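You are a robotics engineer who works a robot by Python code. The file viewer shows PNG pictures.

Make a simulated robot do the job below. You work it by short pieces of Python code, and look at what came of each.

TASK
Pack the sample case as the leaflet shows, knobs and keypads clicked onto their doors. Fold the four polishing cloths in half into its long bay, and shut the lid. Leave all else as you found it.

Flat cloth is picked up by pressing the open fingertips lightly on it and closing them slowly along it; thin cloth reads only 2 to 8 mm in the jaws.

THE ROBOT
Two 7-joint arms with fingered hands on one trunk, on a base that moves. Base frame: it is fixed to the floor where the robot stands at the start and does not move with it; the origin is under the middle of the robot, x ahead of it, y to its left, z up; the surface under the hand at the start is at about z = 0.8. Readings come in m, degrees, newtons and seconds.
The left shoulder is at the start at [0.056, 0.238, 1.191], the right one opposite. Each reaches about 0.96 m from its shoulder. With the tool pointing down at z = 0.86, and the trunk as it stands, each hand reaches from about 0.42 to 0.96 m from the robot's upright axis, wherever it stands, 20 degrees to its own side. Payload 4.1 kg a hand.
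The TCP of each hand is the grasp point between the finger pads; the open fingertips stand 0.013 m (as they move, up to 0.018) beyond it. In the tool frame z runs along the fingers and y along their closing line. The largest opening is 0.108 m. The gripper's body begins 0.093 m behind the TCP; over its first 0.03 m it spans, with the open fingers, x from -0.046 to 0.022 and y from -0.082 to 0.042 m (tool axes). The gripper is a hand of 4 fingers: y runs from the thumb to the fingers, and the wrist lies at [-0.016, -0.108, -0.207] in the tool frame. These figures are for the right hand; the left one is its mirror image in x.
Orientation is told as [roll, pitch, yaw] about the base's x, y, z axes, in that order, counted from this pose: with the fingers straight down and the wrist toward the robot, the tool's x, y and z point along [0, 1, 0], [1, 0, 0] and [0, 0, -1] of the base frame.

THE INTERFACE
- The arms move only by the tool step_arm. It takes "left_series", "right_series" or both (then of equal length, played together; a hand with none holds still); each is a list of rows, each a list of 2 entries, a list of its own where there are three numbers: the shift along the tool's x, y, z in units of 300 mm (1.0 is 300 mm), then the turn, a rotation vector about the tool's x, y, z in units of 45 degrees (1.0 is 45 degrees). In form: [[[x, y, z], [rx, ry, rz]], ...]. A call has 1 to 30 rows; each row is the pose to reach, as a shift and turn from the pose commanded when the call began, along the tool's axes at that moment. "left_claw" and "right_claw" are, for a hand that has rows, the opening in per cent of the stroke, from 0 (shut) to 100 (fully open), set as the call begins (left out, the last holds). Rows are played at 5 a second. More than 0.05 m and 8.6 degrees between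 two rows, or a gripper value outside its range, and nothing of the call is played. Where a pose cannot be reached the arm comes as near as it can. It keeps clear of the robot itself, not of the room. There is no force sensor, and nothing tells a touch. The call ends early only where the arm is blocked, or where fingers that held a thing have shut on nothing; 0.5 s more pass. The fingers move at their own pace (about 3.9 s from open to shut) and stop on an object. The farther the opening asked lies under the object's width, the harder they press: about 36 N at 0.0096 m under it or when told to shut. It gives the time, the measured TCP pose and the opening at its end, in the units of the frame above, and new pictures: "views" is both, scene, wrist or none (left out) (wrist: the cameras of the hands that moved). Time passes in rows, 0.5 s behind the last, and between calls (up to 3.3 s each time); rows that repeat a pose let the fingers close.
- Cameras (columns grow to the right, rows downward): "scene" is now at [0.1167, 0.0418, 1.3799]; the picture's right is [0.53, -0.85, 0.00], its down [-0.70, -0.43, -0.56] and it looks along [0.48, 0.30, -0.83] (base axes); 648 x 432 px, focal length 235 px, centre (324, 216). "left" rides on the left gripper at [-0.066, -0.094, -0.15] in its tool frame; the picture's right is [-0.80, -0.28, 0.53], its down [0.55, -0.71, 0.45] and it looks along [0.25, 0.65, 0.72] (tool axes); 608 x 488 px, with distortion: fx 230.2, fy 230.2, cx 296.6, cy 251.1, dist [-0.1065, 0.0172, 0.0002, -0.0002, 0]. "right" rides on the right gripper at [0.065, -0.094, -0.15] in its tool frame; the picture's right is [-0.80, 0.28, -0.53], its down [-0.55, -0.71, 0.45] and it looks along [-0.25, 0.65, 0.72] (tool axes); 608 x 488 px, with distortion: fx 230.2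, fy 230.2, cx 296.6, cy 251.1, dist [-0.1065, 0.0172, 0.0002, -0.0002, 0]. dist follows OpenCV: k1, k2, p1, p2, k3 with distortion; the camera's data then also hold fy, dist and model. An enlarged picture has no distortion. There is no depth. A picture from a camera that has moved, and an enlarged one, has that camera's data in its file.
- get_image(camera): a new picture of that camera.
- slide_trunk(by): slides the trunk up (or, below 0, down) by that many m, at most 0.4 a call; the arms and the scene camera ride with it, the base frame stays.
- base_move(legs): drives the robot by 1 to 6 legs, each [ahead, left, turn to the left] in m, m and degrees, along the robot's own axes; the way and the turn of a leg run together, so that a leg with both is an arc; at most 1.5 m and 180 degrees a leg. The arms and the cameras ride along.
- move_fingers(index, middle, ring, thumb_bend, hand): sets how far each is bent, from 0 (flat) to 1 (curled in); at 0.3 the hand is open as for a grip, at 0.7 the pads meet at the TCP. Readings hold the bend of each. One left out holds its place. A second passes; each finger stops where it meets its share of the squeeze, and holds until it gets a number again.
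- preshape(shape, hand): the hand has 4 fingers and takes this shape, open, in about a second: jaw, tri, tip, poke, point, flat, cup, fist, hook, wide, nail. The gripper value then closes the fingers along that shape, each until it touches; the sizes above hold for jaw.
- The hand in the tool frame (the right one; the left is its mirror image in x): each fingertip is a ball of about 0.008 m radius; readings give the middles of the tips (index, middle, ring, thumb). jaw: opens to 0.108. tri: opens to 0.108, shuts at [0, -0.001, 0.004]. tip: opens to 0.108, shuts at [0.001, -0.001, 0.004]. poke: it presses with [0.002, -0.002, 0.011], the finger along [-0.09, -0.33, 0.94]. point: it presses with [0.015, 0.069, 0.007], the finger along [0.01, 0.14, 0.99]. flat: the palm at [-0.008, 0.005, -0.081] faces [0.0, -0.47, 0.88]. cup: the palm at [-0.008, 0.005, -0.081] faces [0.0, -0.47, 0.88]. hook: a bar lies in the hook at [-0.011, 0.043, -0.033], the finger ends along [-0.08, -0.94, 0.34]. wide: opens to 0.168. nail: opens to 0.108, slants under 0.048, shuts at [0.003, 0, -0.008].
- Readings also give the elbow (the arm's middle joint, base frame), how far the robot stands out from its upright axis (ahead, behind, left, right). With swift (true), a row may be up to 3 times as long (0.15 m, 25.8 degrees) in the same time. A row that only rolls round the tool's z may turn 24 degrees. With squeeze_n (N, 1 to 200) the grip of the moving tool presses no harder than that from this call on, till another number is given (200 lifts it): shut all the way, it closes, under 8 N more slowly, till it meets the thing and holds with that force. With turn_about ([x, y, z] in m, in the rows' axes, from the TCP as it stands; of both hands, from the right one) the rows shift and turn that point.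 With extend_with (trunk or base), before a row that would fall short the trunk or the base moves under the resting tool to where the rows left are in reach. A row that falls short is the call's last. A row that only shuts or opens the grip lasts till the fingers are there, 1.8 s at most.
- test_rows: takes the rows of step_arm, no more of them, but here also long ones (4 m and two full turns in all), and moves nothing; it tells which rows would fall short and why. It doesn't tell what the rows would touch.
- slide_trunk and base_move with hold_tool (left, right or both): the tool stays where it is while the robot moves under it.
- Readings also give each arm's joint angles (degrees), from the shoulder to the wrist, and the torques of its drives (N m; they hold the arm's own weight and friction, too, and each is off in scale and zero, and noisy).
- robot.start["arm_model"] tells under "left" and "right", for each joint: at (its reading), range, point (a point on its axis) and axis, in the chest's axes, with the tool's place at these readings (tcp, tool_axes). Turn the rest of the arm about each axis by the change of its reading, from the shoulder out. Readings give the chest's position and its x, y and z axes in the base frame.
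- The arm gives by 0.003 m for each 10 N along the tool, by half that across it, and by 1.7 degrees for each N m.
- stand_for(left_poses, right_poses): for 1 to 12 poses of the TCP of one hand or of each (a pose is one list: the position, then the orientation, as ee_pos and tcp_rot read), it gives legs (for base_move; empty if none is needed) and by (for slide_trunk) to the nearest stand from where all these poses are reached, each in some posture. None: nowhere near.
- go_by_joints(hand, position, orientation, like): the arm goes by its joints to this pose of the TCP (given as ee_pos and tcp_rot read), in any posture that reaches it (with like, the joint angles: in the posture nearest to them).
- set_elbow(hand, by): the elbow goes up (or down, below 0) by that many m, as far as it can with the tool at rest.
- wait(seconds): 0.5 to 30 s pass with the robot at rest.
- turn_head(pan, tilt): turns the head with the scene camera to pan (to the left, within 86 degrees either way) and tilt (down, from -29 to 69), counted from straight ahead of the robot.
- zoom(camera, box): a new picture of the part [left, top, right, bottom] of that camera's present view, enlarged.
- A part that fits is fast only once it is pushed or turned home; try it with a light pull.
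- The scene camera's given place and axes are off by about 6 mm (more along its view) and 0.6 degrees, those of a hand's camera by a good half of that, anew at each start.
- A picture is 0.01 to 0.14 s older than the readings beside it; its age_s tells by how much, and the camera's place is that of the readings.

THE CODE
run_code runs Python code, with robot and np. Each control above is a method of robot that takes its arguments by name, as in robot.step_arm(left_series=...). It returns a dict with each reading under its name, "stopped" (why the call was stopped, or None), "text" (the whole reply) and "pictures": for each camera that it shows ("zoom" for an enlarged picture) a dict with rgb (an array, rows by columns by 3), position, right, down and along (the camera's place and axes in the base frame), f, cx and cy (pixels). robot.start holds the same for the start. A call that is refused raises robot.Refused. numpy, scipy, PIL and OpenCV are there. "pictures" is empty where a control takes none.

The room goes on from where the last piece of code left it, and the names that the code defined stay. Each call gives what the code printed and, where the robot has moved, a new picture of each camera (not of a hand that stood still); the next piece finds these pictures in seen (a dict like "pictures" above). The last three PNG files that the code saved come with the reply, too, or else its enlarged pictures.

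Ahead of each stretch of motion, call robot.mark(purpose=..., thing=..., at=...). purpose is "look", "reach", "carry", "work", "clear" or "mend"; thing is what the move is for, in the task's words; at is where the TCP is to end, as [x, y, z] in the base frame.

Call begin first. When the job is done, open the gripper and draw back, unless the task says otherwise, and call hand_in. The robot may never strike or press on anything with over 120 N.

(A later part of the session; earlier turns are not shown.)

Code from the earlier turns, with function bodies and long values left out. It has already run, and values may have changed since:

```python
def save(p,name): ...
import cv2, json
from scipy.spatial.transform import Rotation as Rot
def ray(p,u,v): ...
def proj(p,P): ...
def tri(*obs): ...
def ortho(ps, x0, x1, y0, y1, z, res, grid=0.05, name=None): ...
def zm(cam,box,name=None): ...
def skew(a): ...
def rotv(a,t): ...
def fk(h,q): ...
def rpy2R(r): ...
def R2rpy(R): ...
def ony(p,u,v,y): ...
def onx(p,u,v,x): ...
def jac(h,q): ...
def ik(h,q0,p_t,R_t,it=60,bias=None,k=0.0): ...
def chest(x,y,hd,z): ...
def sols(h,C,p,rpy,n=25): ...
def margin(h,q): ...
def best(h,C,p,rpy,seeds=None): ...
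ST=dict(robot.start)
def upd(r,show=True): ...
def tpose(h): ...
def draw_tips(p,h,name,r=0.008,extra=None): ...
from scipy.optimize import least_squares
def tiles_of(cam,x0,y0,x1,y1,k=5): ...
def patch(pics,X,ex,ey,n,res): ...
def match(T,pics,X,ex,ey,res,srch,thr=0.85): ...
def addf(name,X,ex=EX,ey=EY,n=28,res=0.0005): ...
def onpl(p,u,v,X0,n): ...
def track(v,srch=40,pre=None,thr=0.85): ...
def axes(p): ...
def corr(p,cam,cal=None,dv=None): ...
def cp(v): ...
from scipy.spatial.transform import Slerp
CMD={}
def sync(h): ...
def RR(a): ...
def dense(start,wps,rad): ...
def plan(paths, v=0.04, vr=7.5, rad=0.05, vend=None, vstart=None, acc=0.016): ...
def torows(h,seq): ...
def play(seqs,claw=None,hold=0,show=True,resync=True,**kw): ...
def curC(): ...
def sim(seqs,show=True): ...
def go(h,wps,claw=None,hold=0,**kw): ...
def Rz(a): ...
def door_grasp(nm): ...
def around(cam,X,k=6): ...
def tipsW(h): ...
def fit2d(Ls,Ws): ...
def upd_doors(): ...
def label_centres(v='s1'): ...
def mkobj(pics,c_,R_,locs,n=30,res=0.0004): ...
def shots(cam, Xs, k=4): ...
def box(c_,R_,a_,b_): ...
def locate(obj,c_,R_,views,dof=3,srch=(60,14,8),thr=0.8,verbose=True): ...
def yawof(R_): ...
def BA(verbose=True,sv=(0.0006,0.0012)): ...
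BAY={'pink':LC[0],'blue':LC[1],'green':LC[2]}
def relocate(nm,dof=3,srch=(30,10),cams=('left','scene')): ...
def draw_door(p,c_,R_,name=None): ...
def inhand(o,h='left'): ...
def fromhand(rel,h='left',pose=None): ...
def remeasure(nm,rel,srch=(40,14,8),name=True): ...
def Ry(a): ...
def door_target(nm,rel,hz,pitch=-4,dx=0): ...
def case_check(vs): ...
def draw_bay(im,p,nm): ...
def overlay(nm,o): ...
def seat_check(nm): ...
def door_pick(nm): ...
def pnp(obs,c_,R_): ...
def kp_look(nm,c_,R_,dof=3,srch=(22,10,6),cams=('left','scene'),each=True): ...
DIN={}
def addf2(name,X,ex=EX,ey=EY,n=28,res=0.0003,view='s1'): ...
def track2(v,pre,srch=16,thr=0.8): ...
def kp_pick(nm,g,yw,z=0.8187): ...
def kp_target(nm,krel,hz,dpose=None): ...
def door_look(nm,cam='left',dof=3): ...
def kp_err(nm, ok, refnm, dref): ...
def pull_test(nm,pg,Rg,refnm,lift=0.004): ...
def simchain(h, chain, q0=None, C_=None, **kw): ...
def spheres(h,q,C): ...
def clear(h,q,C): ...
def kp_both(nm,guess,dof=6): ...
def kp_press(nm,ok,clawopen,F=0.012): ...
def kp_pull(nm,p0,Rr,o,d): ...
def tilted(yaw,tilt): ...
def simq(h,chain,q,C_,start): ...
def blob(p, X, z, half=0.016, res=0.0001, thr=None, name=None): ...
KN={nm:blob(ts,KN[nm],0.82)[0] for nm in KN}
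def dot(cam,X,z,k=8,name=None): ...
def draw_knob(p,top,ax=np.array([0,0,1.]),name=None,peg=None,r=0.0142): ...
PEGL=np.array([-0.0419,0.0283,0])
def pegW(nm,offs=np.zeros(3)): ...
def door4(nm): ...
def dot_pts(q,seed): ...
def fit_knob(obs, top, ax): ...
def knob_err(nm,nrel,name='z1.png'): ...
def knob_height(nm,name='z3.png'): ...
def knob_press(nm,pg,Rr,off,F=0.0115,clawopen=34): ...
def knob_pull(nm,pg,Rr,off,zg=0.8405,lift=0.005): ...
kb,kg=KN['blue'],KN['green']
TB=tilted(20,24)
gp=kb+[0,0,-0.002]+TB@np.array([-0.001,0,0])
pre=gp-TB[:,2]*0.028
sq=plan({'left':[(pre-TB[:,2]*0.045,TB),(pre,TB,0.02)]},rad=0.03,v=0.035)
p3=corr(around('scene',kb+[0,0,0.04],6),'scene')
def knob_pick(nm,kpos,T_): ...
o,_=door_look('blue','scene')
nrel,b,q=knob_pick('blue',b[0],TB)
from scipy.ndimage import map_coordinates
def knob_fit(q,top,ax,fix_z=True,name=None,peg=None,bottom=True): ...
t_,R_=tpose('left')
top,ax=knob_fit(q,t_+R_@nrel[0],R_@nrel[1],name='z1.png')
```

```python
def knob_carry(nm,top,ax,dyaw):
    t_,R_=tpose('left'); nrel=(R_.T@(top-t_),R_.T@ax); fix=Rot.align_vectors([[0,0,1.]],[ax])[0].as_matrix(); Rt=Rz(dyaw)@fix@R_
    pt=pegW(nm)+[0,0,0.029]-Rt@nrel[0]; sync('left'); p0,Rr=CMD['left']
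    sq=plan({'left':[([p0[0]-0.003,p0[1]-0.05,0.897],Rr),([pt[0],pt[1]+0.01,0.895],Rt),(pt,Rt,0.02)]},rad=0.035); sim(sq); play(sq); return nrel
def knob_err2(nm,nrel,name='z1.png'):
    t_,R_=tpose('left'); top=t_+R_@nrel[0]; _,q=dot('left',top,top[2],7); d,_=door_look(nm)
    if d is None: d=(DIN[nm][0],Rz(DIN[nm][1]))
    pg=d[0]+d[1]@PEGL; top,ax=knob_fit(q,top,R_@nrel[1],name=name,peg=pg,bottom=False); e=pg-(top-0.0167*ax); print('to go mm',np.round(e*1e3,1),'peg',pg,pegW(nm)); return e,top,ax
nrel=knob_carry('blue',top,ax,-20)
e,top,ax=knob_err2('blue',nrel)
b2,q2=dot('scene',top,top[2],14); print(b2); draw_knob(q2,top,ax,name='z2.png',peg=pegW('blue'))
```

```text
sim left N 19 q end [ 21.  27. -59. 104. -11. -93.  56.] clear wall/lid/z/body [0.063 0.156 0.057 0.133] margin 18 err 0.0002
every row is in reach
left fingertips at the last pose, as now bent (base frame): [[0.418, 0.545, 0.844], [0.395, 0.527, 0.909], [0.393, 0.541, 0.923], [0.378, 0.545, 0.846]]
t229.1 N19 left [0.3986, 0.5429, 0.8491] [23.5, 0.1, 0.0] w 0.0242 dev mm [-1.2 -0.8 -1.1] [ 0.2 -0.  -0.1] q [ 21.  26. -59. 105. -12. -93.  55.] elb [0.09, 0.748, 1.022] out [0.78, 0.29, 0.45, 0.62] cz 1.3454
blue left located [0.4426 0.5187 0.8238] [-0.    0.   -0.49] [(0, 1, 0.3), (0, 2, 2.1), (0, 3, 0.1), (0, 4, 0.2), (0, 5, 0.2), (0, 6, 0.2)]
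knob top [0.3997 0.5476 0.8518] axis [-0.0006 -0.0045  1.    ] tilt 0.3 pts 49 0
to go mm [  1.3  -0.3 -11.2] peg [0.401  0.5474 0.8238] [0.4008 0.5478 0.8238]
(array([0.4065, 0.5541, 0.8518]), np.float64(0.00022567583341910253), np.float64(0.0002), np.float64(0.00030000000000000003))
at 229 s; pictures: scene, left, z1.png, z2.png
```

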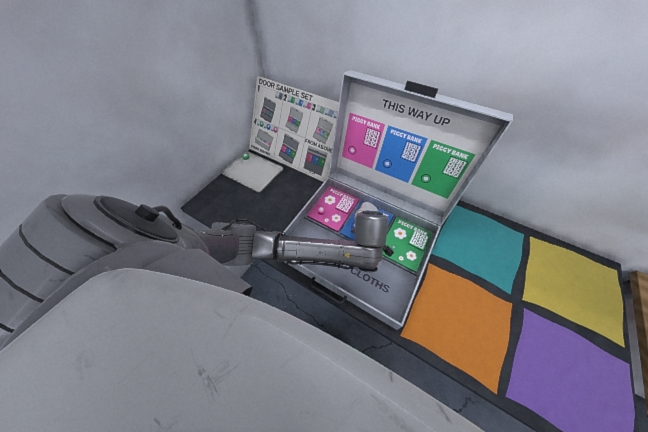

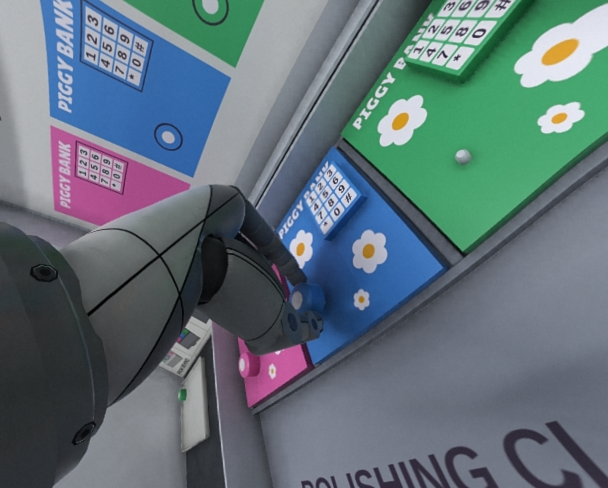

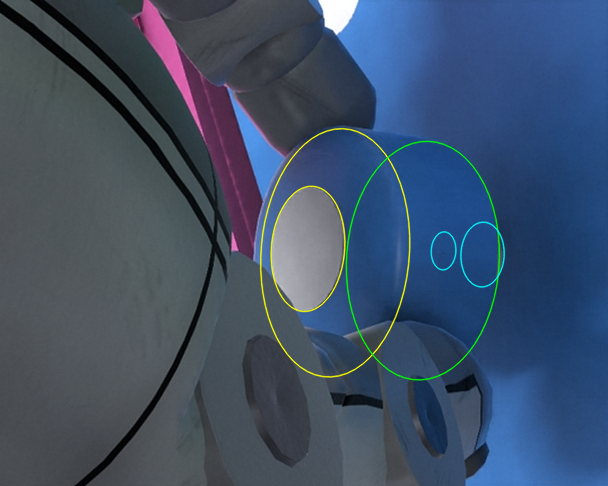

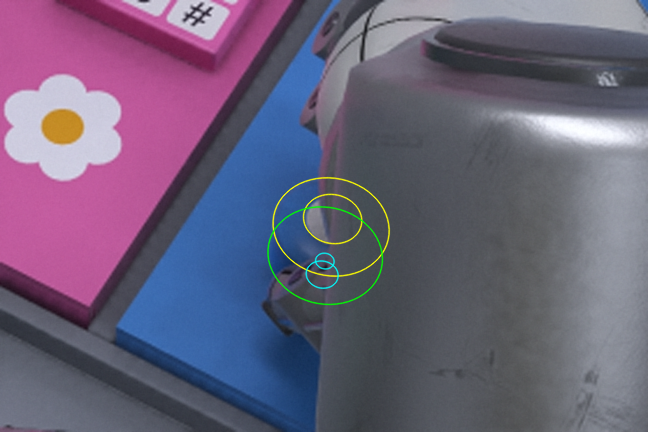

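```python
def knob_seat(nm,e):
    sync('left'); p0,Rr=CMD['left']; d_=np.r_[e[:2],0]; zh=p0[2]+e[2]+0.0012
    robot.mark(purpose='work',thing=nm+' knob',at=list(np.r_[(p0+d_)[:2],zh]))
    play({'left':[(np.r_[(p0+d_)[:2],z],Rr) for z in(p0[2]-0.001,zh+0.0065,zh+0.004,zh+0.0015,zh-0.0003)]})
    e2,top,ax=knob_err2(nm,nrel,'z1.png')
    if ST['left_ee_pos'][2]-zh>0.002 or np.abs(e2[:2]).max()>0.0015: print('not seated'); return None,None
    sync('left'); p0,Rr=CMD['left']; up=np.r_[top[:2]+[-0.0005,0],0.861]
    s=plan({'left':[(p0+[0,-0.002,0.018],Slerp([0,1],Rot.from_matrix([Rr,RR(0)]))(0.3).as_matrix()),(up,0)]},rad=0.003,vr=8)['left']
    play({'left':[(p0,Rr)]*2+s},claw=36)
    return knob_height(nm,'z2.png')
h_,pg=knob_seat('blue',e)
```

```text
t230.6 N5 left [0.3999, 0.5432, 0.8384] [23.6, 0.1, 0.0] w 0.0242 dev mm [ 0.   0.6 -0.4] [ 0.1 -0.  -0. ] q [ 21.  26. -59. 103. -12. -91.  56.] elb [0.088, 0.747, 1.02] out [0.78, 0.29, 0.45, 0.62] cz 1.3454
blue left located [0.4417 0.5181 0.8238] [-0.    0.   -0.42] [(0, 3, 0.1), (0, 4, 0.3), (0, 6, 0.4)]
knob top [0.4009 0.5475 0.841 ] axis [-0.0001 -0.0053  1.    ] tilt 0.3 pts 51 0
to go mm [-0.9 -0.9 -0.5] peg [0.4    0.5467 0.8238] [0.4008 0.5478 0.8238]
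t233.3 N7 left [0.4003, 0.5477, 0.8611] [0.0, -0.1, -0.1] w 0.0371 dev mm [-0.1  0.2  0.1] [-0.  -0.1 -0.1] q [ 14.  33. -47. 114.   1. -75.  59.] elb [0.046, 0.797, 1.028] out [0.78, 0.29, 0.5, 0.62] cz 1.3455
blue left located [0.443  0.5187 0.8238] [ 0.   -0.   -0.47] [(0, 3, 0.1), (0, 4, 0.1), (0, 6, 0.2)]
knob top over the door mm [-0.3   0.45 17.39] dot 14.07
at 233 s; pictures: scene, left, z1.png, z2.png
```

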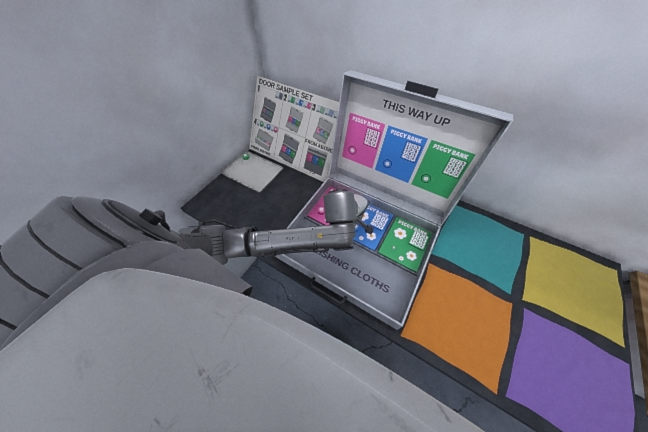

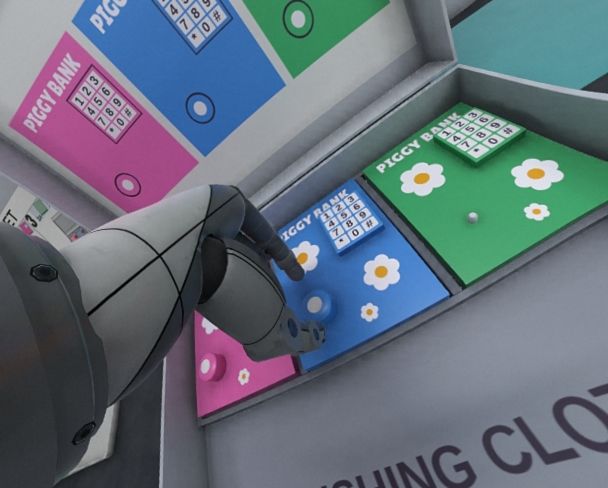

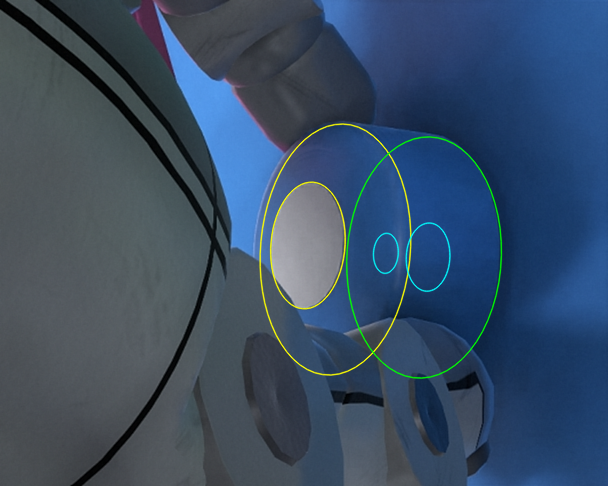

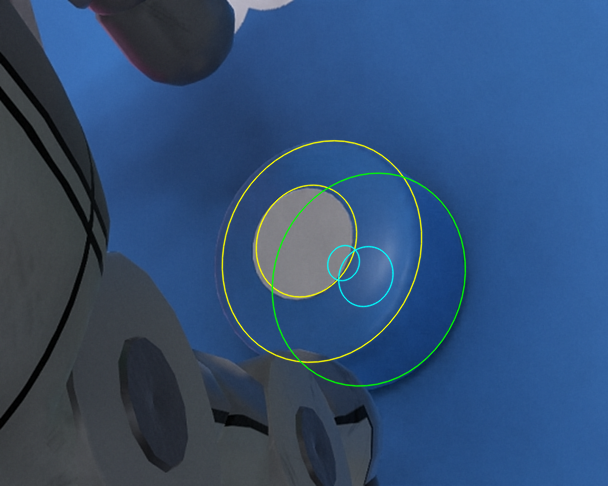

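```python
def knob_press2(nm,pg,zc=0.835):
    sync('left'); Rr=CMD['left'][1]; pc=np.r_[pg[:2]+[-0.0005,0],0.8595]
    play({'left':[(pc,Rr)]*5+[(np.r_[pc[:2],z],Rr) for z in np.linspace(0.8565,zc,9)]},claw=3,squeeze_n=20,hold=2); print(ST['left_fingertips'])
    d,_=door_look(nm); p_=d[0]+d[1]@PEGL; b,q=dot('left',p_+[0,0,0.017],p_[2]+0.017,7); draw_knob(q,p_+[0,0,0.017],name='z3.png',peg=p_)
    play({'left':[(np.r_[pc[:2],0.844],Rr),(np.r_[pc[:2],0.853],Rr)]+[(pc+[0,0,0.0005],Rr)]*4},claw=35)
    return knob_height(nm,'z2.png')
h2,pg=knob_press2('blue',pg)
```

```text
t237.0 N16 left [0.402, 0.5463, 0.8507] [-0.5, -0.2, -0.2] w 0.0063 dev mm [ 1.2 -1.  15.7] [-0.5 -0.1 -0.1] q [ 14.  32. -47. 111.   1. -73.  59.] elb [0.045, 0.794, 1.026] out [0.78, 0.29, 0.5, 0.62] cz 1.3457
[[-0.0025, 0.0029, 0.0015], [0.0095, -0.0022, -0.0641], [0.0269, -0.0051, -0.0707], [-0.0014, -0.0084, 0.0004]]
blue left located [0.4429 0.5187 0.8238] [-0.    0.   -0.48] [(0, 3, 0.0), (0, 4, 0.0), (0, 6, 0.0)]
t238.3 N6 left [0.4006, 0.5477, 0.8597] [-0.1, 0.1, -0.1] w 0.0394 dev mm [-0.2  0.4 -0.3] [-0.1  0.2 -0. ] q [ 14.  33. -48. 114.   1. -75.  59.] elb [0.047, 0.799, 1.029] out [0.78, 0.29, 0.5, 0.62] cz 1.3449
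blue left located [0.4432 0.5186 0.8238] [ 0.   -0.   -0.47] [(0, 3, 0.1), (0, 4, 0.1), (0, 6, 0.1)]
knob top over the door mm [-0.17  0.26 16.62] dot 13.96
at 238 s; pictures: scene, z3.png, z2.png
```

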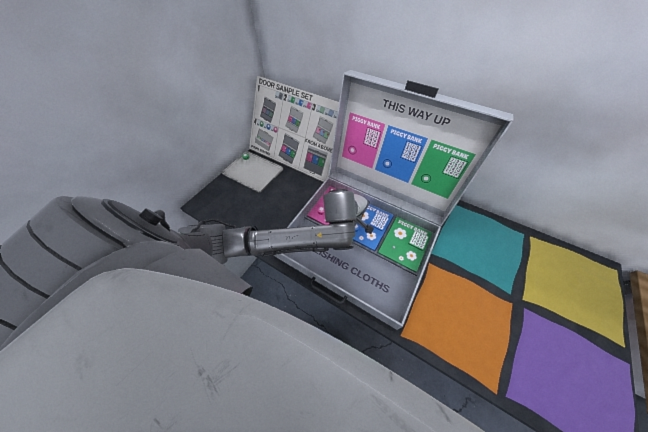

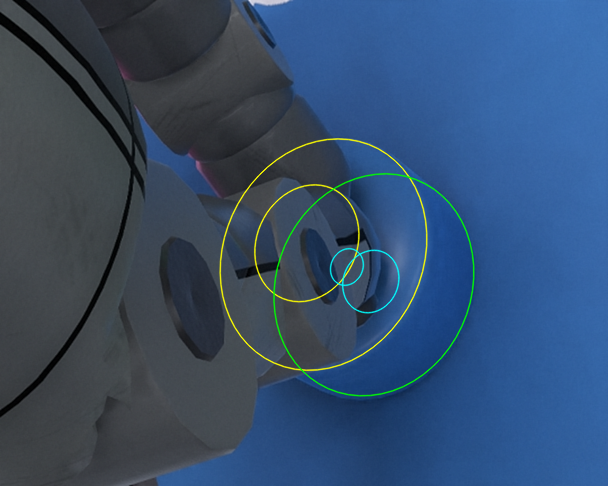

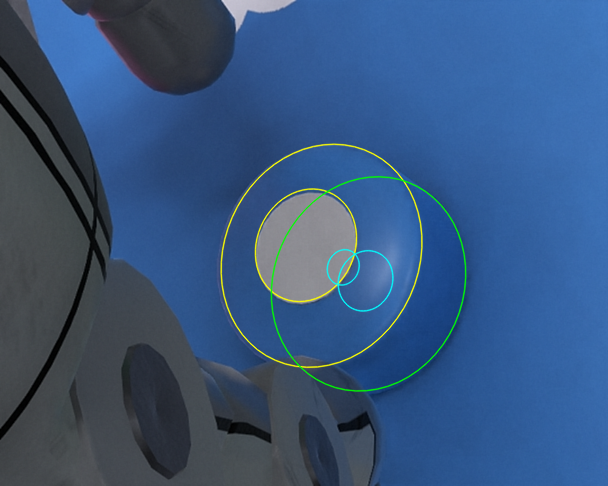

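```python
rise=knob_pull('blue',pg,CMD['left'][1],np.array([0.0,-0.0005]),zg=0.8385)
```

```text
located [0.4428 0.5187 0.8242] [-0.61 -0.09 -0.45] [(0, 3, 0.1), (0, 4, 0.2), (0, 6, 0.2), (1, 4, 0.2), (1, 6, 0.2)]
t239.4 N3 left [0.4012, 0.5462, 0.8388] [-0.1, 0.1, -0.1] w 0.0394 dev mm [-0.4 -0.5  0.3] [-0.1  0.2 -0. ] q [ 13.  32. -48. 110.   0. -72.  59.] elb [0.042, 0.793, 1.024] out [0.78, 0.29, 0.5, 0.62] cz 1.3449
t240.7 N1 left [0.4017, 0.5464, 0.8389] [0.2, -0.3, -0.1] w 0.0256 dev mm [ 0.1 -0.3  0.4] [ 0.2 -0.2  0. ] q [ 13.  32. -48. 110.  -1. -72.  59.] elb [0.042, 0.792, 1.024] out [0.78, 0.29, 0.5, 0.62] cz 1.3449
t241.6 N2 left [0.4017, 0.546, 0.8439] [0.2, -0.3, -0.1] w 0.0259 dev mm [ 0.1 -0.7  0.4] [ 0.2 -0.2  0. ] q [ 13.  32. -48. 111.  -0. -73.  59.] elb [0.043, 0.793, 1.024] out [0.78, 0.29, 0.5, 0.62] cz 1.3449
[[0.0002, 0.0198, 0.0039], [0.0084, -0.0028, -0.0627], [0.026, -0.0051, -0.0706], [0.0011, -0.0201, 0.0026]]
located [0.444  0.518  0.8277] [ 0.92  1.13 -0.84] [(0, 3, 0.1), (0, 4, 0.2), (0, 6, 0.1), (1, 4, 0.2), (1, 6, 0.1)]
door at the peg rose mm 5.1
t242.5 N2 left [0.4023, 0.5463, 0.8387] [0.2, -0.3, -0.1] w 0.0257 dev mm [ 0.7 -0.4  0.2] [ 0.2 -0.2  0. ] q [ 13.  32. -48. 110.  -1. -72.  59.] elb [0.042, 0.792, 1.023] out [0.78, 0.29, 0.5, 0.62] cz 1.345
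at 242 s; pictures: scene, left, z1.png
```

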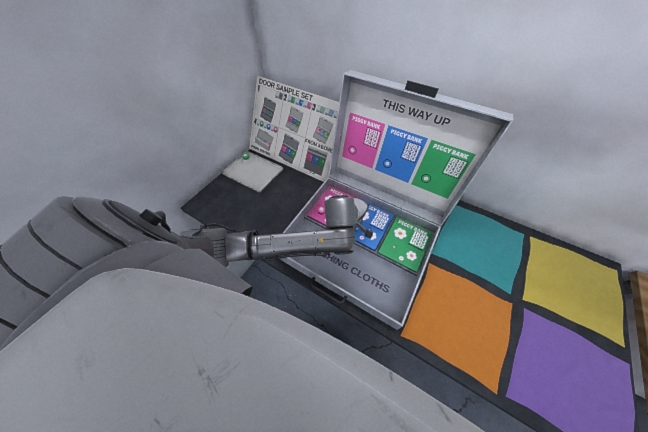

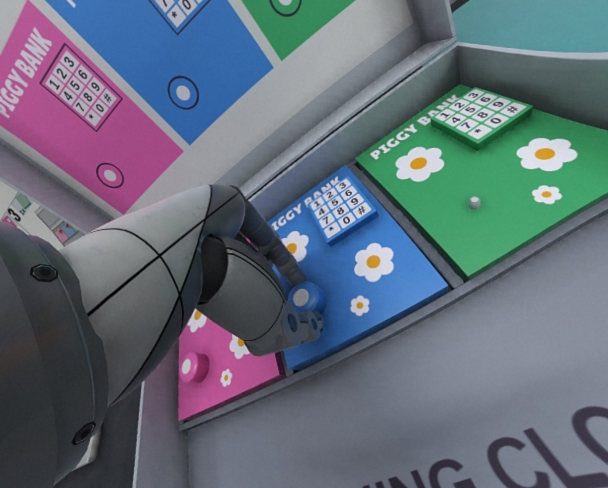

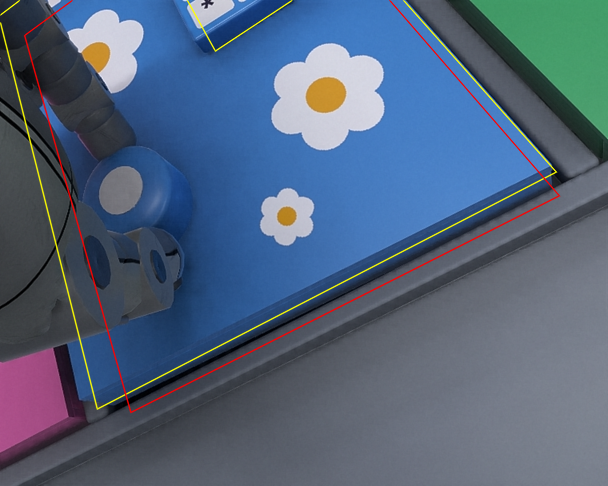

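```python
TG_=tilted(25,27); sync('left'); p0,Rr=CMD['left']; kg=KN['green']
gp=np.r_[kg[:2],0.8146]-TG_@np.array([0.0012,0.002,0.0035]); pre=gp-TG_[:,2]*0.028
robot.mark(purpose='reach',thing='green knob',at=list(gp))
sq=plan({'left':[(p0+[0,0,0.03],Rr,0.02),([p0[0],p0[1]+0.06,0.897],tilted(2,2)),(pre-TG_[:,2]*0.05,TG_),(pre,TG_,0.02)]},rad=0.03,vstart=0.004); sq['left']=[(p0,Rr)]*2+sq['left']; sim(sq)
r=play(sq,claw=34); print(ST['left_fingertips'])
b,q=dot('left',kg,0.82,5); print(b); draw_tips(q,'left','z1.png')
for nm in BAY:
    o,_=door_look(nm,'scene'); DIN[nm]=(o[0],yawof(o[1]))
```

```text
sim left N 22 q end [ 33.  48. -40.  37.  22. -38.  34.] clear wall/lid/z/body [0.065 0.123 0.046 0.15 ] margin 26 err 0.0001
every row is in reach
left fingertips at the last pose, as now bent (base frame): [[0.516, 1.136, 0.836], [0.505, 1.106, 0.9], [0.498, 1.116, 0.915], [0.479, 1.119, 0.837]]
t248.9 N22 left [0.4984, 1.1258, 0.8396] [26.7, 0.2, 25.0] w 0.0385 dev mm [-1.4  0.1 -2.5] [-0.4  0.1  0. ] q [ 32.  49. -38.  40.  21. -40.  35.] elb [0.139, 0.868, 1.143] out [0.78, 0.29, 0.8, 0.62] cz 1.3453
[[0.0, 0.026, 0.0036], [0.0097, -0.0045, -0.0514], [0.0256, -0.0076, -0.0603], [0.0016, -0.0273, 0.0033]]
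(array([0.4959, 1.1393, 0.82  ]), np.float64(0.01434196110899641), np.float64(0.0145), np.float64(0.014100000000000001))
pink scene located [0.4446 0.6584 0.8238] [-0.    0.   -0.12] [(0, 0, 0.0), (0, 1, 0.0), (0, 2, 0.0), (0, 3, 0.0), (0, 4, 0.0), (0, 5, 0.0), (0, 6, 0.1)]
blue scene located [0.4444 0.5183 0.8238] [ 0.    0.   -0.88] [(0, 0, 0.1), (0, 1, 0.0), (0, 2, 0.0), (0, 3, 0.0), (0, 4, 0.0), (0, 5, 0.0), (0, 6, 0.0)]
green scene located [0.4416 0.3759 0.8238] [ 0.    0.   -0.39] [(0, 0, 0.1), (0, 1, 0.0), (0, 2, 0.1), (0, 3, 0.0), (0, 4, 0.0), (0, 5, 0.0), (0, 6, 0.0)]
at 249 s; pictures: scene, left, z1.png
```

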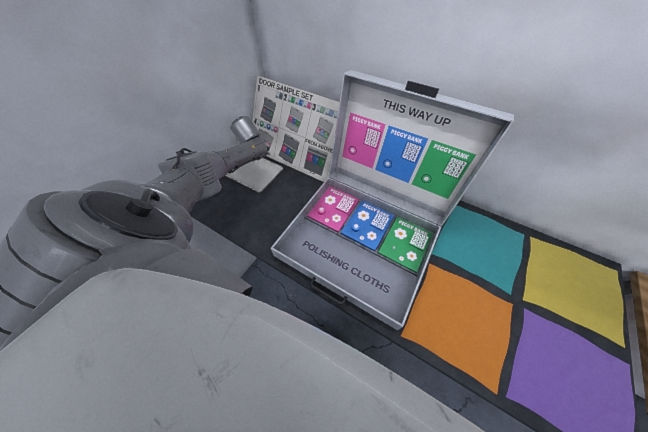

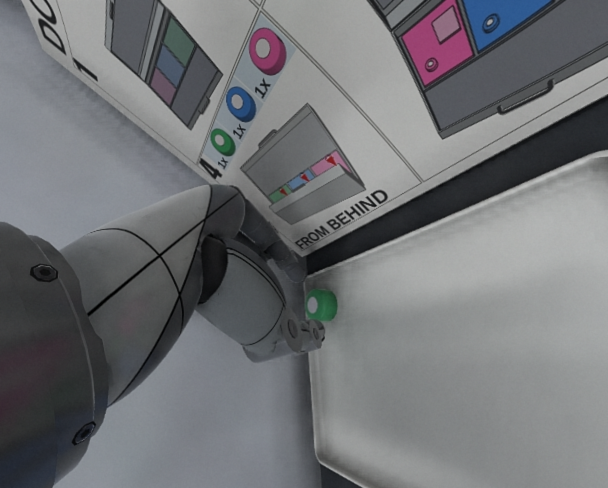

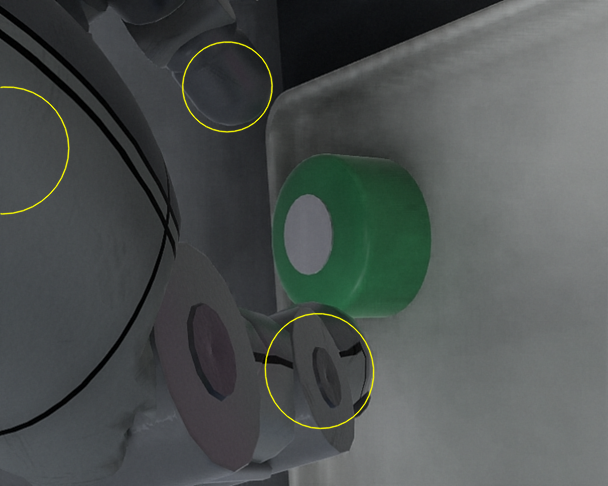

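```python
kpos=b[0]; T_=TG_
gp=np.r_[kpos[:2],0.8143]-T_@np.array([0.0008,0.0018,0.0035]); sync('left')
go('left',[(gp-T_[:,2]*0.012,T_),(gp,T_,0.006)],v=0.011,rad=0.003)
if np.linalg.norm(np.array(ST['left_ee_pos'])-gp)<0.0025:
    r=play({'left':[(gp+T_@np.array([0,0.001,0]),T_)]},claw=10,squeeze_n=10); print(ST['left_fingertips'])
    t_,R_=tpose('left'); nrel=(R_.T@(np.r_[kpos[:2],0.82]-t_),R_.T@[0,0,1.])
    robot.mark(purpose='carry',thing='green knob',at=list(pegW('green')+[0,0,0.015]))
    go('left',[(gp+[-0.002,-0.008,0.028],T_)],v=0.012,vend=0.008); print(ST['left_fingertips'])
    t_,R_=tpose('left'); top=t_+R_@nrel[0]; _,q=dot('left',top,top[2],7); top,ax=knob_fit(q,top,R_@nrel[1],name='z1.png')
```

```text
t250.3 N4 left [0.4957, 1.137, 0.8189] [27.3, -0.4, 24.9] w 0.0384 dev mm [0.5 0.5 1.8] [ 0.4 -0.2 -0.1] q [ 35.  45. -40.  27.  22. -32.  33.] elb [0.163, 0.843, 1.137] out [0.78, 0.29, 0.8, 0.62] cz 1.3453
t251.1 N1 left [0.4967, 1.1369, 0.8166] [27.3, -0.2, 24.9] w 0.0284 dev mm [ 0.5 -0.  -0.5] [ 0.4 -0.1 -0.1] q [ 36.  44. -41.  26.  22. -31.  32.] elb [0.167, 0.84, 1.137] out [0.78, 0.29, 0.8, 0.62] cz 1.3452
[[-0.0014, 0.0194, 0.0042], [0.0092, -0.0039, -0.0528], [0.0279, -0.0065, -0.0606], [0.0007, -0.0208, 0.0032]]
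t252.2 N3 left [0.4932, 1.1281, 0.8451] [27.3, -0.2, 24.9] w 0.0272 dev mm [-0.  -0.4  0. ] [ 0.4 -0.1 -0.1] q [ 30.  50. -36.  43.  19. -41.  35.] elb [0.129, 0.876, 1.142] out [0.78, 0.29, 0.79, 0.62] cz 1.3453
[[-0.0017, 0.0197, 0.004], [0.0094, -0.0042, -0.0595], [0.0277, -0.0061, -0.0681], [0.0007, -0.0208, 0.0032]]
knob top [0.4926 1.13   0.8485] axis [-0.0153 -0.0382  0.9992] tilt 2.4 pts 34 21
at 252 s; pictures: scene, left, z1.png
```

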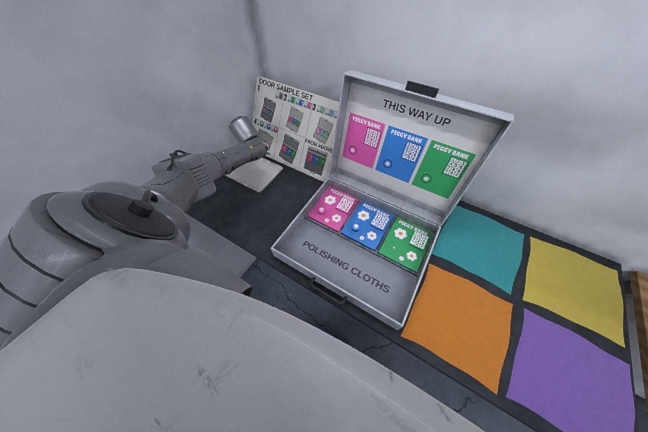

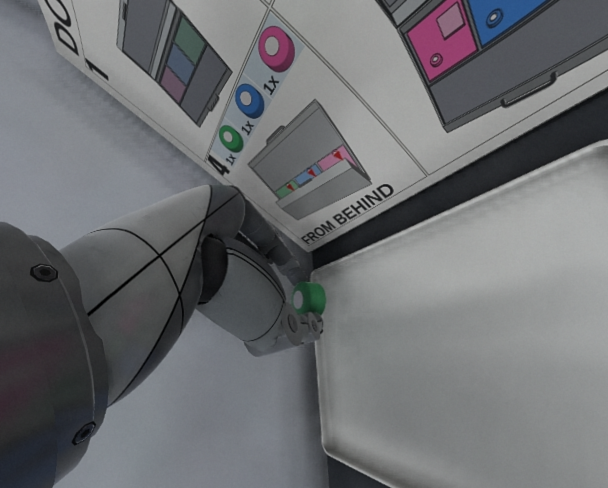

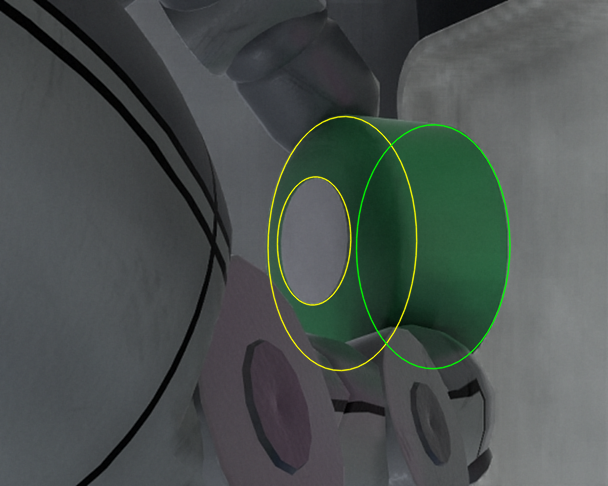

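```python
ax=np.array([-0.005,-0.012,1.]); ax/=np.linalg.norm(ax)
nrel=knob_carry('green',top,ax,-33)
e,top,ax=knob_err2('green',nrel)
b2,q2=dot('scene',top,top[2],14); print(b2); draw_knob(q2,top,ax,name='z2.png',peg=pegW('green'))
```

```text
sim left N 23 q end [ 28.  11. -67.  93. -14. -96.  54.] clear wall/lid/z/body [0.072 0.106 0.054 0.104] margin 13 err 0.0002
every row is in reach
left fingertips at the last pose, as now bent (base frame): [[0.421, 0.401, 0.848], [0.395, 0.384, 0.91], [0.395, 0.397, 0.925], [0.381, 0.408, 0.85]]
t258.0 N23 left [0.4018, 0.4028, 0.8523] [26.7, 0.4, -7.7] w 0.0266 dev mm [2.5 0.2 2.8] [-0.1  0.1  0.4] q [ 30.  12. -68.  93. -13. -97.  55.] elb [0.137, 0.644, 1.02] out [0.78, 0.29, 0.34, 0.63] cz 1.3457
green left located [0.4412 0.3745 0.8238] [-0.   0.  -1.5] [(0, 1, 0.9), (0, 2, 1.2), (0, 3, 0.8), (0, 4, 0.3), (0, 6, 2.7)]
knob top [0.4022 0.4056 0.8557] axis [0.0007 0.001  1.    ] tilt 0.1 pts 43 0
to go mm [ -2.1  -1.6 -15.1] peg [0.4    0.4039 0.8238] [0.3999 0.4045 0.8238]
(array([0.4028, 0.4052, 0.8557]), np.float64(0.014210859375507316), np.float64(0.0142), np.float64(0.0143))
at 258 s; pictures: scene, left, z1.png, z2.png
```

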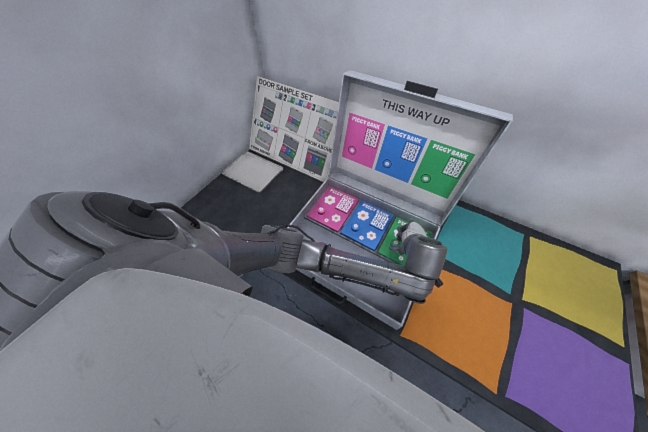

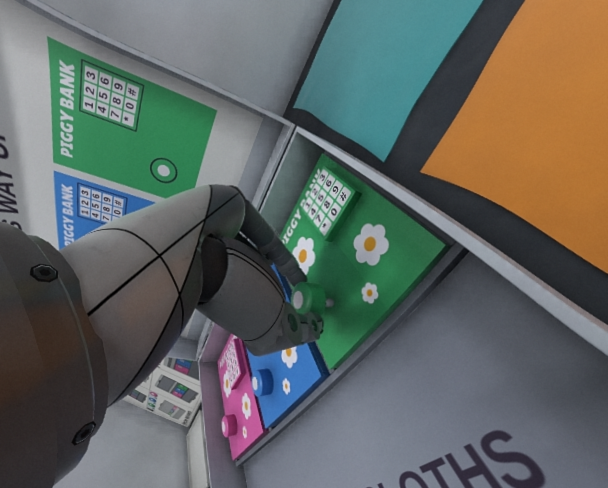

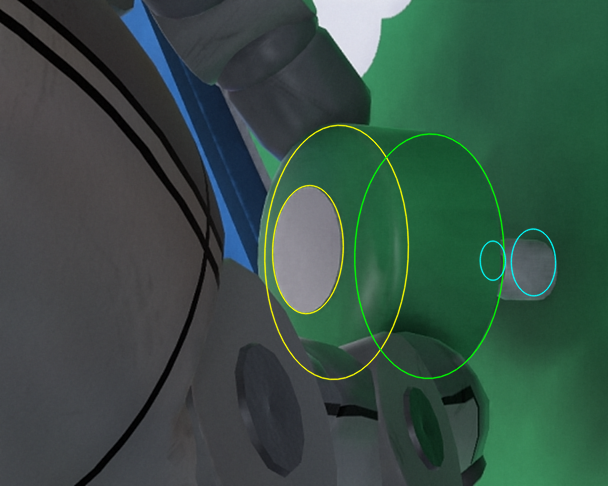

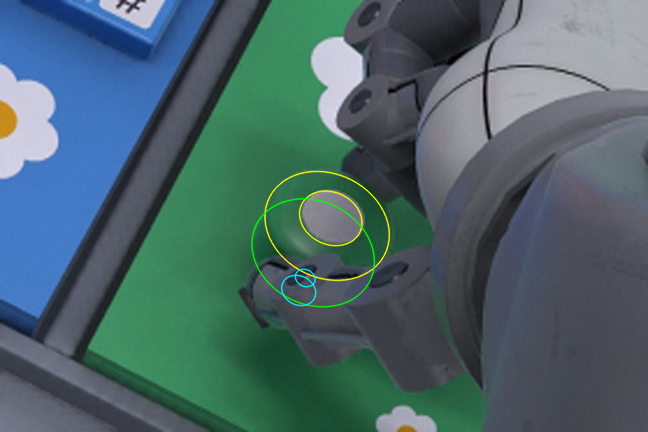

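```python
def knob_err2(nm,nrel,name='z1.png'):
    t_,R_=tpose('left'); top=t_+R_@nrel[0]; _,q=dot('left',top,top[2],7); pg=pegW(nm)+[-0.0006,0.0002,0]
    top,ax=knob_fit(q,top,R_@nrel[1],name=name,peg=pg,bottom=False); e=pg-(top-0.0167*ax); print('to go mm',np.round(e*1e3,1)); return e,top,ax
h_,pg=knob_seat('green',np.array([-0.0029,-0.0009,-0.0149]))
```

```text
t259.2 N5 left [0.3987, 0.4021, 0.8391] [26.7, 0.4, -7.7] w 0.0266 dev mm [-0.2  0.2  0.8] [0. 0. 0.] q [ 29.  12. -68.  92. -14. -95.  56.] elb [0.132, 0.643, 1.017] out [0.78, 0.29, 0.34, 0.63] cz 1.3457
knob top [0.3991 0.4047 0.8425] axis [0.0006 0.0013 1.    ] tilt 0.1 pts 42 0
to go mm [ 0.2 -0.  -1.9]
t262.0 N8 left [0.3986, 0.4038, 0.861] [-0.3, -0.1, -0.2] w 0.0392 dev mm [ 0.  -0.9  0. ] [-0.3 -0.1 -0.2] q [ 20.  17. -56. 105.  -7. -84.  64.] elb [0.088, 0.688, 1.002] out [0.78, 0.29, 0.38, 0.62] cz 1.3452
green left located [0.4419 0.3751 0.8238] [-0.   -0.   -0.35] [(0, 3, 0.1), (0, 4, 0.0), (0, 6, 0.0)]
knob top over the door mm [-0.32  0.49 17.67] dot 14.23
at 262 s; pictures: scene, left, z1.png, z2.png
```

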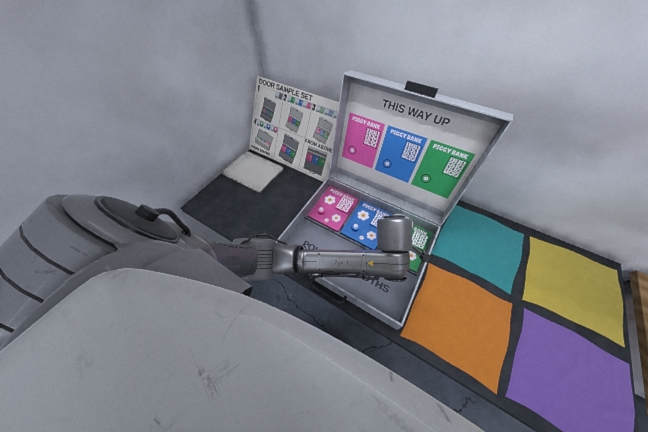

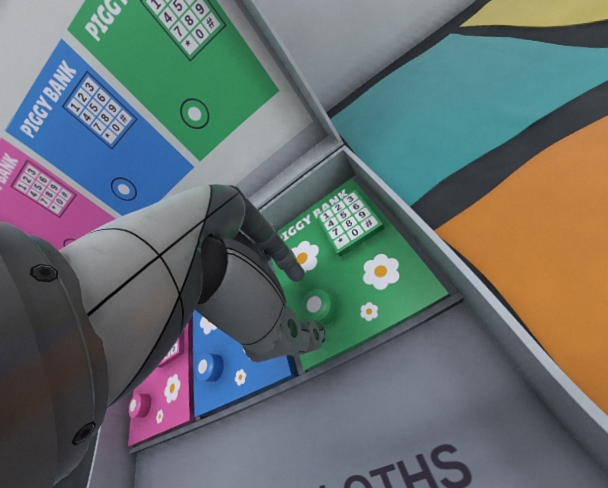

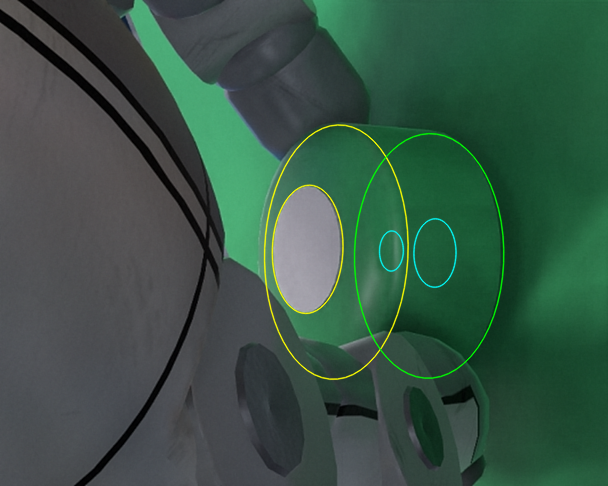

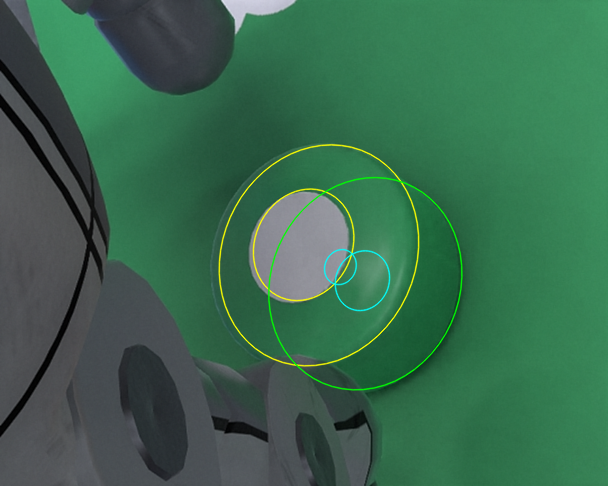

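```python
h2,pg=knob_press2('green',pg)
if h2 is not None and h2[2]<0.0171: rise=knob_pull('green',pg,CMD['left'][1],np.array([0.0,-0.0005]),zg=0.8385)
```

```text
t265.6 N16 left [0.4015, 0.4021, 0.8504] [-0.9, -0.8, -0.4] w 0.0072 dev mm [ 1.8 -1.5 15.4] [-0.6 -0.7 -0.2] q [ 20.  17. -56. 102.  -7. -80.  65.] elb [0.088, 0.689, 1.003] out [0.78, 0.29, 0.39, 0.62] cz 1.3459
[[-0.0023, 0.0042, 0.0021], [0.0089, -0.0029, -0.0632], [0.027, -0.0059, -0.0698], [-0.0018, -0.0056, 0.0018]]
green left located [0.4415 0.3758 0.8238] [ 0.   -0.   -0.35] [(0, 3, 0.0), (0, 4, 0.0), (0, 6, 0.0)]
t267.0 N6 left [0.4, 0.4046, 0.8596] [-0.3, -0.1, -0.3] w 0.0387 dev mm [ 0.3  1.  -0.4] [-0.   0.  -0.1] q [ 21.  17. -56. 104.  -7. -83.  64.] elb [0.089, 0.689, 1.003] out [0.78, 0.29, 0.39, 0.62] cz 1.3457
green left located [0.4416 0.3759 0.8238] [ 0.   -0.   -0.36] [(0, 3, 0.0), (0, 4, 0.1), (0, 6, 0.1)]
knob top over the door mm [-0.13  0.19 16.49] dot 14.16
located [0.4417 0.3759 0.8238] [-0.17 -0.23 -0.36] [(0, 3, 0.0), (0, 4, 0.0), (0, 6, 0.0)]
t267.8 N3 left [0.3992, 0.4034, 0.8386] [-0.2, 0.0, -0.3] w 0.0387 dev mm [-0.7 -0.6  0.1] [ 0.1  0.1 -0.1] q [ 20.  16. -56. 101.  -8. -80.  65.] elb [0.083, 0.687, 1.0] out [0.78, 0.29, 0.38, 0.62] cz 1.3457
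t269.1 N1 left [0.3994, 0.4034, 0.8388] [-0.2, -0.1, -0.3] w 0.0254 dev mm [-0.5 -0.6  0.3] [ 0.1 -0.  -0.1] q [ 20.  16. -56. 101.  -8. -80.  65.] elb [0.083, 0.687, 1.0] out [0.78, 0.29, 0.38, 0.63] cz 1.3457
t270.0 N2 left [0.3997, 0.4042, 0.8434] [-0.3, -0.1, -0.3] w 0.026 dev mm [-0.2  0.2 -0.1] [-0.  -0.  -0.1] q [ 20.  17. -56. 102.  -8. -81.  64.] elb [0.084, 0.687, 1.0] out [0.78, 0.29, 0.38, 0.62] cz 1.3457
[[-0.0007, 0.0194, 0.0042], [0.0083, -0.0015, -0.063], [0.0266, -0.0041, -0.0715], [0.0009, -0.02, 0.0028]]
located [0.442  0.3769 0.8273] [ 2.48  0.28 -0.48] [(0, 3, 0.0), (0, 4, 0.0), (0, 6, 0.0)]
door at the peg rose mm 5.2
t270.9 N2 left [0.3997, 0.4035, 0.8384] [-0.2, -0.1, -0.2] w 0.0251 dev mm [-0.2 -0.5 -0.1] [ 0.1 -0.   0. ] q [ 20.  17. -57. 101.  -8. -80.  65.] elb [0.085, 0.688, 1.001] out [0.78, 0.29, 0.39, 0.62] cz 1.3458
at 271 s; pictures: scene, left, z3.png, z2.png, z1.png
```

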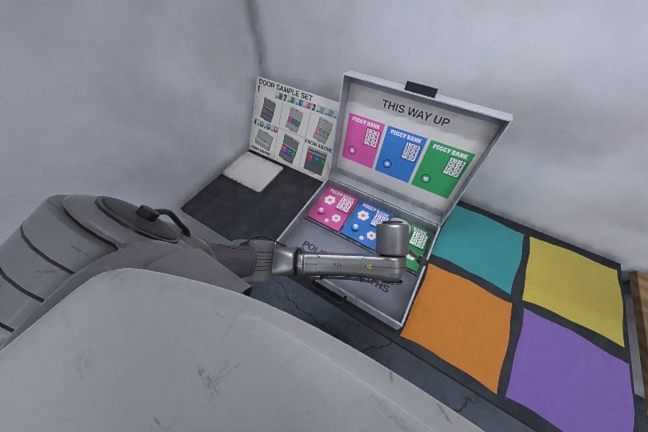

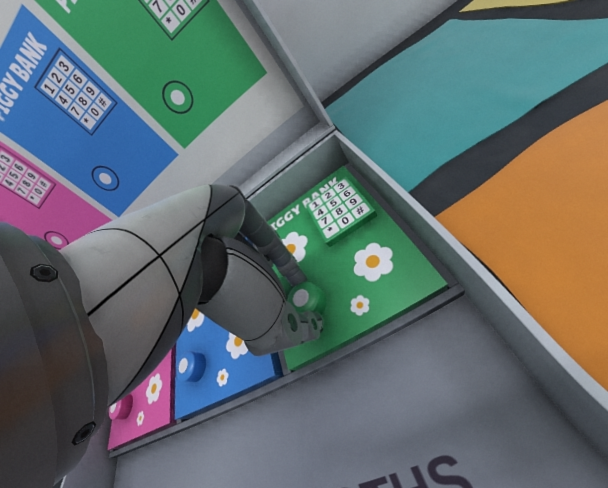

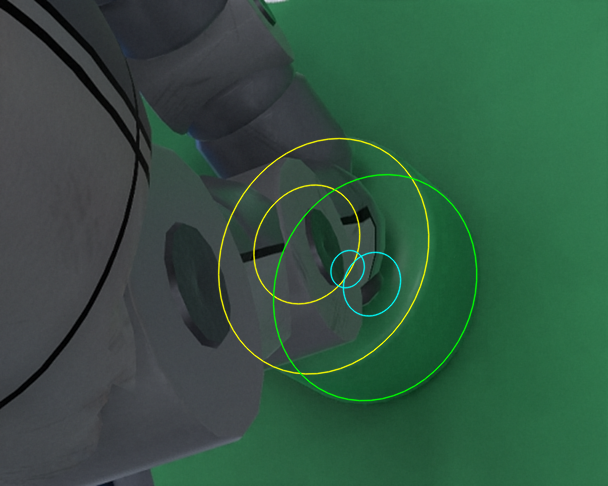

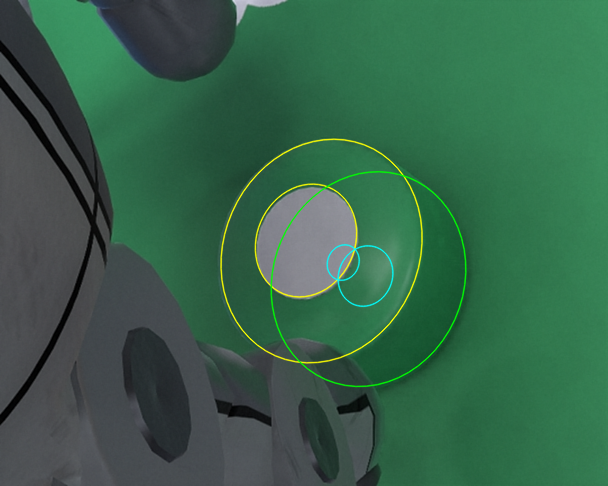

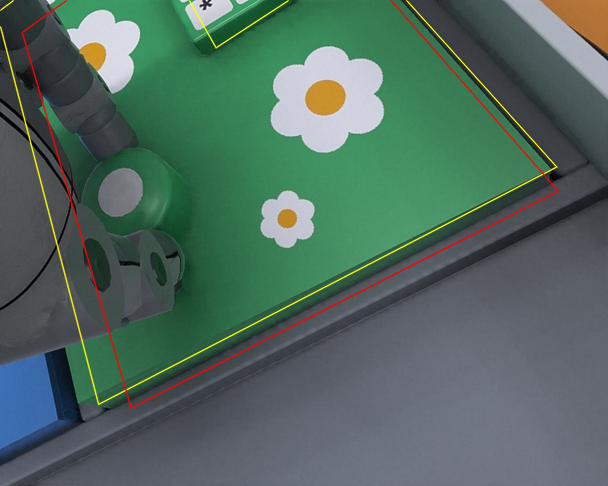

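```python
def cloth_map(name=None,x0=0.10,x1=0.80,y0=-0.32,y1=0.80,z=0.802,res=0.001,k=3):
    pics=shots('scene',[[x,y,z] for x in(x0+0.04,x1) for y in(y0,y1)],k); return ortho(pics,x0,x1,y0,y1,z,res,grid=0.05,name=name),pics
im,pics=cloth_map('o1.png')
HUE=dict(teal=(84,98),yellow=(22,34),orange=(8,19),purple=(125,142))
def cloth_mask(im,nm):
    hsv=cv2.cvtColor(cv2.GaussianBlur(im,(0,0),1),cv2.COLOR_RGB2HSV); m=((hsv[...,0]>=HUE[nm][0])&(hsv[...,0]<=HUE[nm][1])&(hsv[...,1]>75)&(hsv[...,2]>35)).astype(np.uint8)
    return cv2.morphologyEx(m,cv2.MORPH_OPEN,np.ones((3,3),np.uint8))
CL={}
def cloth_shape(im,nm,x1=0.80,y1=0.80,res=0.001,ymin=-0.27):
    m=cloth_mask(im,nm); m[:,int((y1-ymin)/res):]=0
    cs,_=cv2.findContours(m,cv2.RETR_EXTERNAL,cv2.CHAIN_APPROX_NONE); c_=max(cs,key=cv2.contourArea)[:,0].astype(float); W=np.c_[x1-c_[:,1]*res,y1-c_[:,0]*res]
    cor=np.array([W[np.argmax(W@np.array(d))] for d in((1,1),(1,-1),(-1,1),(-1,-1))]); M=cv2.moments(c_.astype(np.float32))
    cen=np.array([x1-M['m01']/M['m00']*res,y1-M['m10']/M['m00']*res]); print(nm,'centre',cen,'area',round(M['m00']*res*res,4),'corners fl fr nl nr',cor.round(3).tolist()); return dict(c=cen,cor=cor,W=W)
for nm in HUE: CL[nm]=cloth_shape(im,nm)
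rp=corr(robot.get_image(camera='right')['pictures']['right'],'right'); save(rp,'z2.png')
cz=corr(around('scene',np.array([0.30,0.28,0.81]),6),'scene'); save(cz,'z3.png')
print(ST['right_ee_pos'],ST['right_tcp_rot'],ST['right_joint angles'])
```

```text
teal centre [0.5822 0.1554] area 0.0629 corners fl fr nl nr [[0.711, 0.264], [0.701, 0.028], [0.458, 0.288], [0.447, 0.041]]
yellow centre [ 0.5814 -0.1191] area 0.063 corners fl fr nl nr [[0.703, 0.006], [0.704, -0.242], [0.45, 0.008], [0.452, -0.24]]
orange centre [0.298  0.1575] area 0.0632 corners fl fr nl nr [[0.421, 0.283], [0.421, 0.032], [0.168, 0.287], [0.166, 0.038]]
purple centre [ 0.3062 -0.1106] area 0.0573 corners fl fr nl nr [[0.426, -0.001], [0.411, -0.248], [0.174, 0.018], [0.254, -0.242]]
[0.5572, -0.0058, 1.1922] [0.0, 0.1, -0.4] [81.6, 78.8, -78.8, 85.4, -96.0, 53.1, -150.3]
at 271 s; pictures: o1.png, z2.png, z3.png
```

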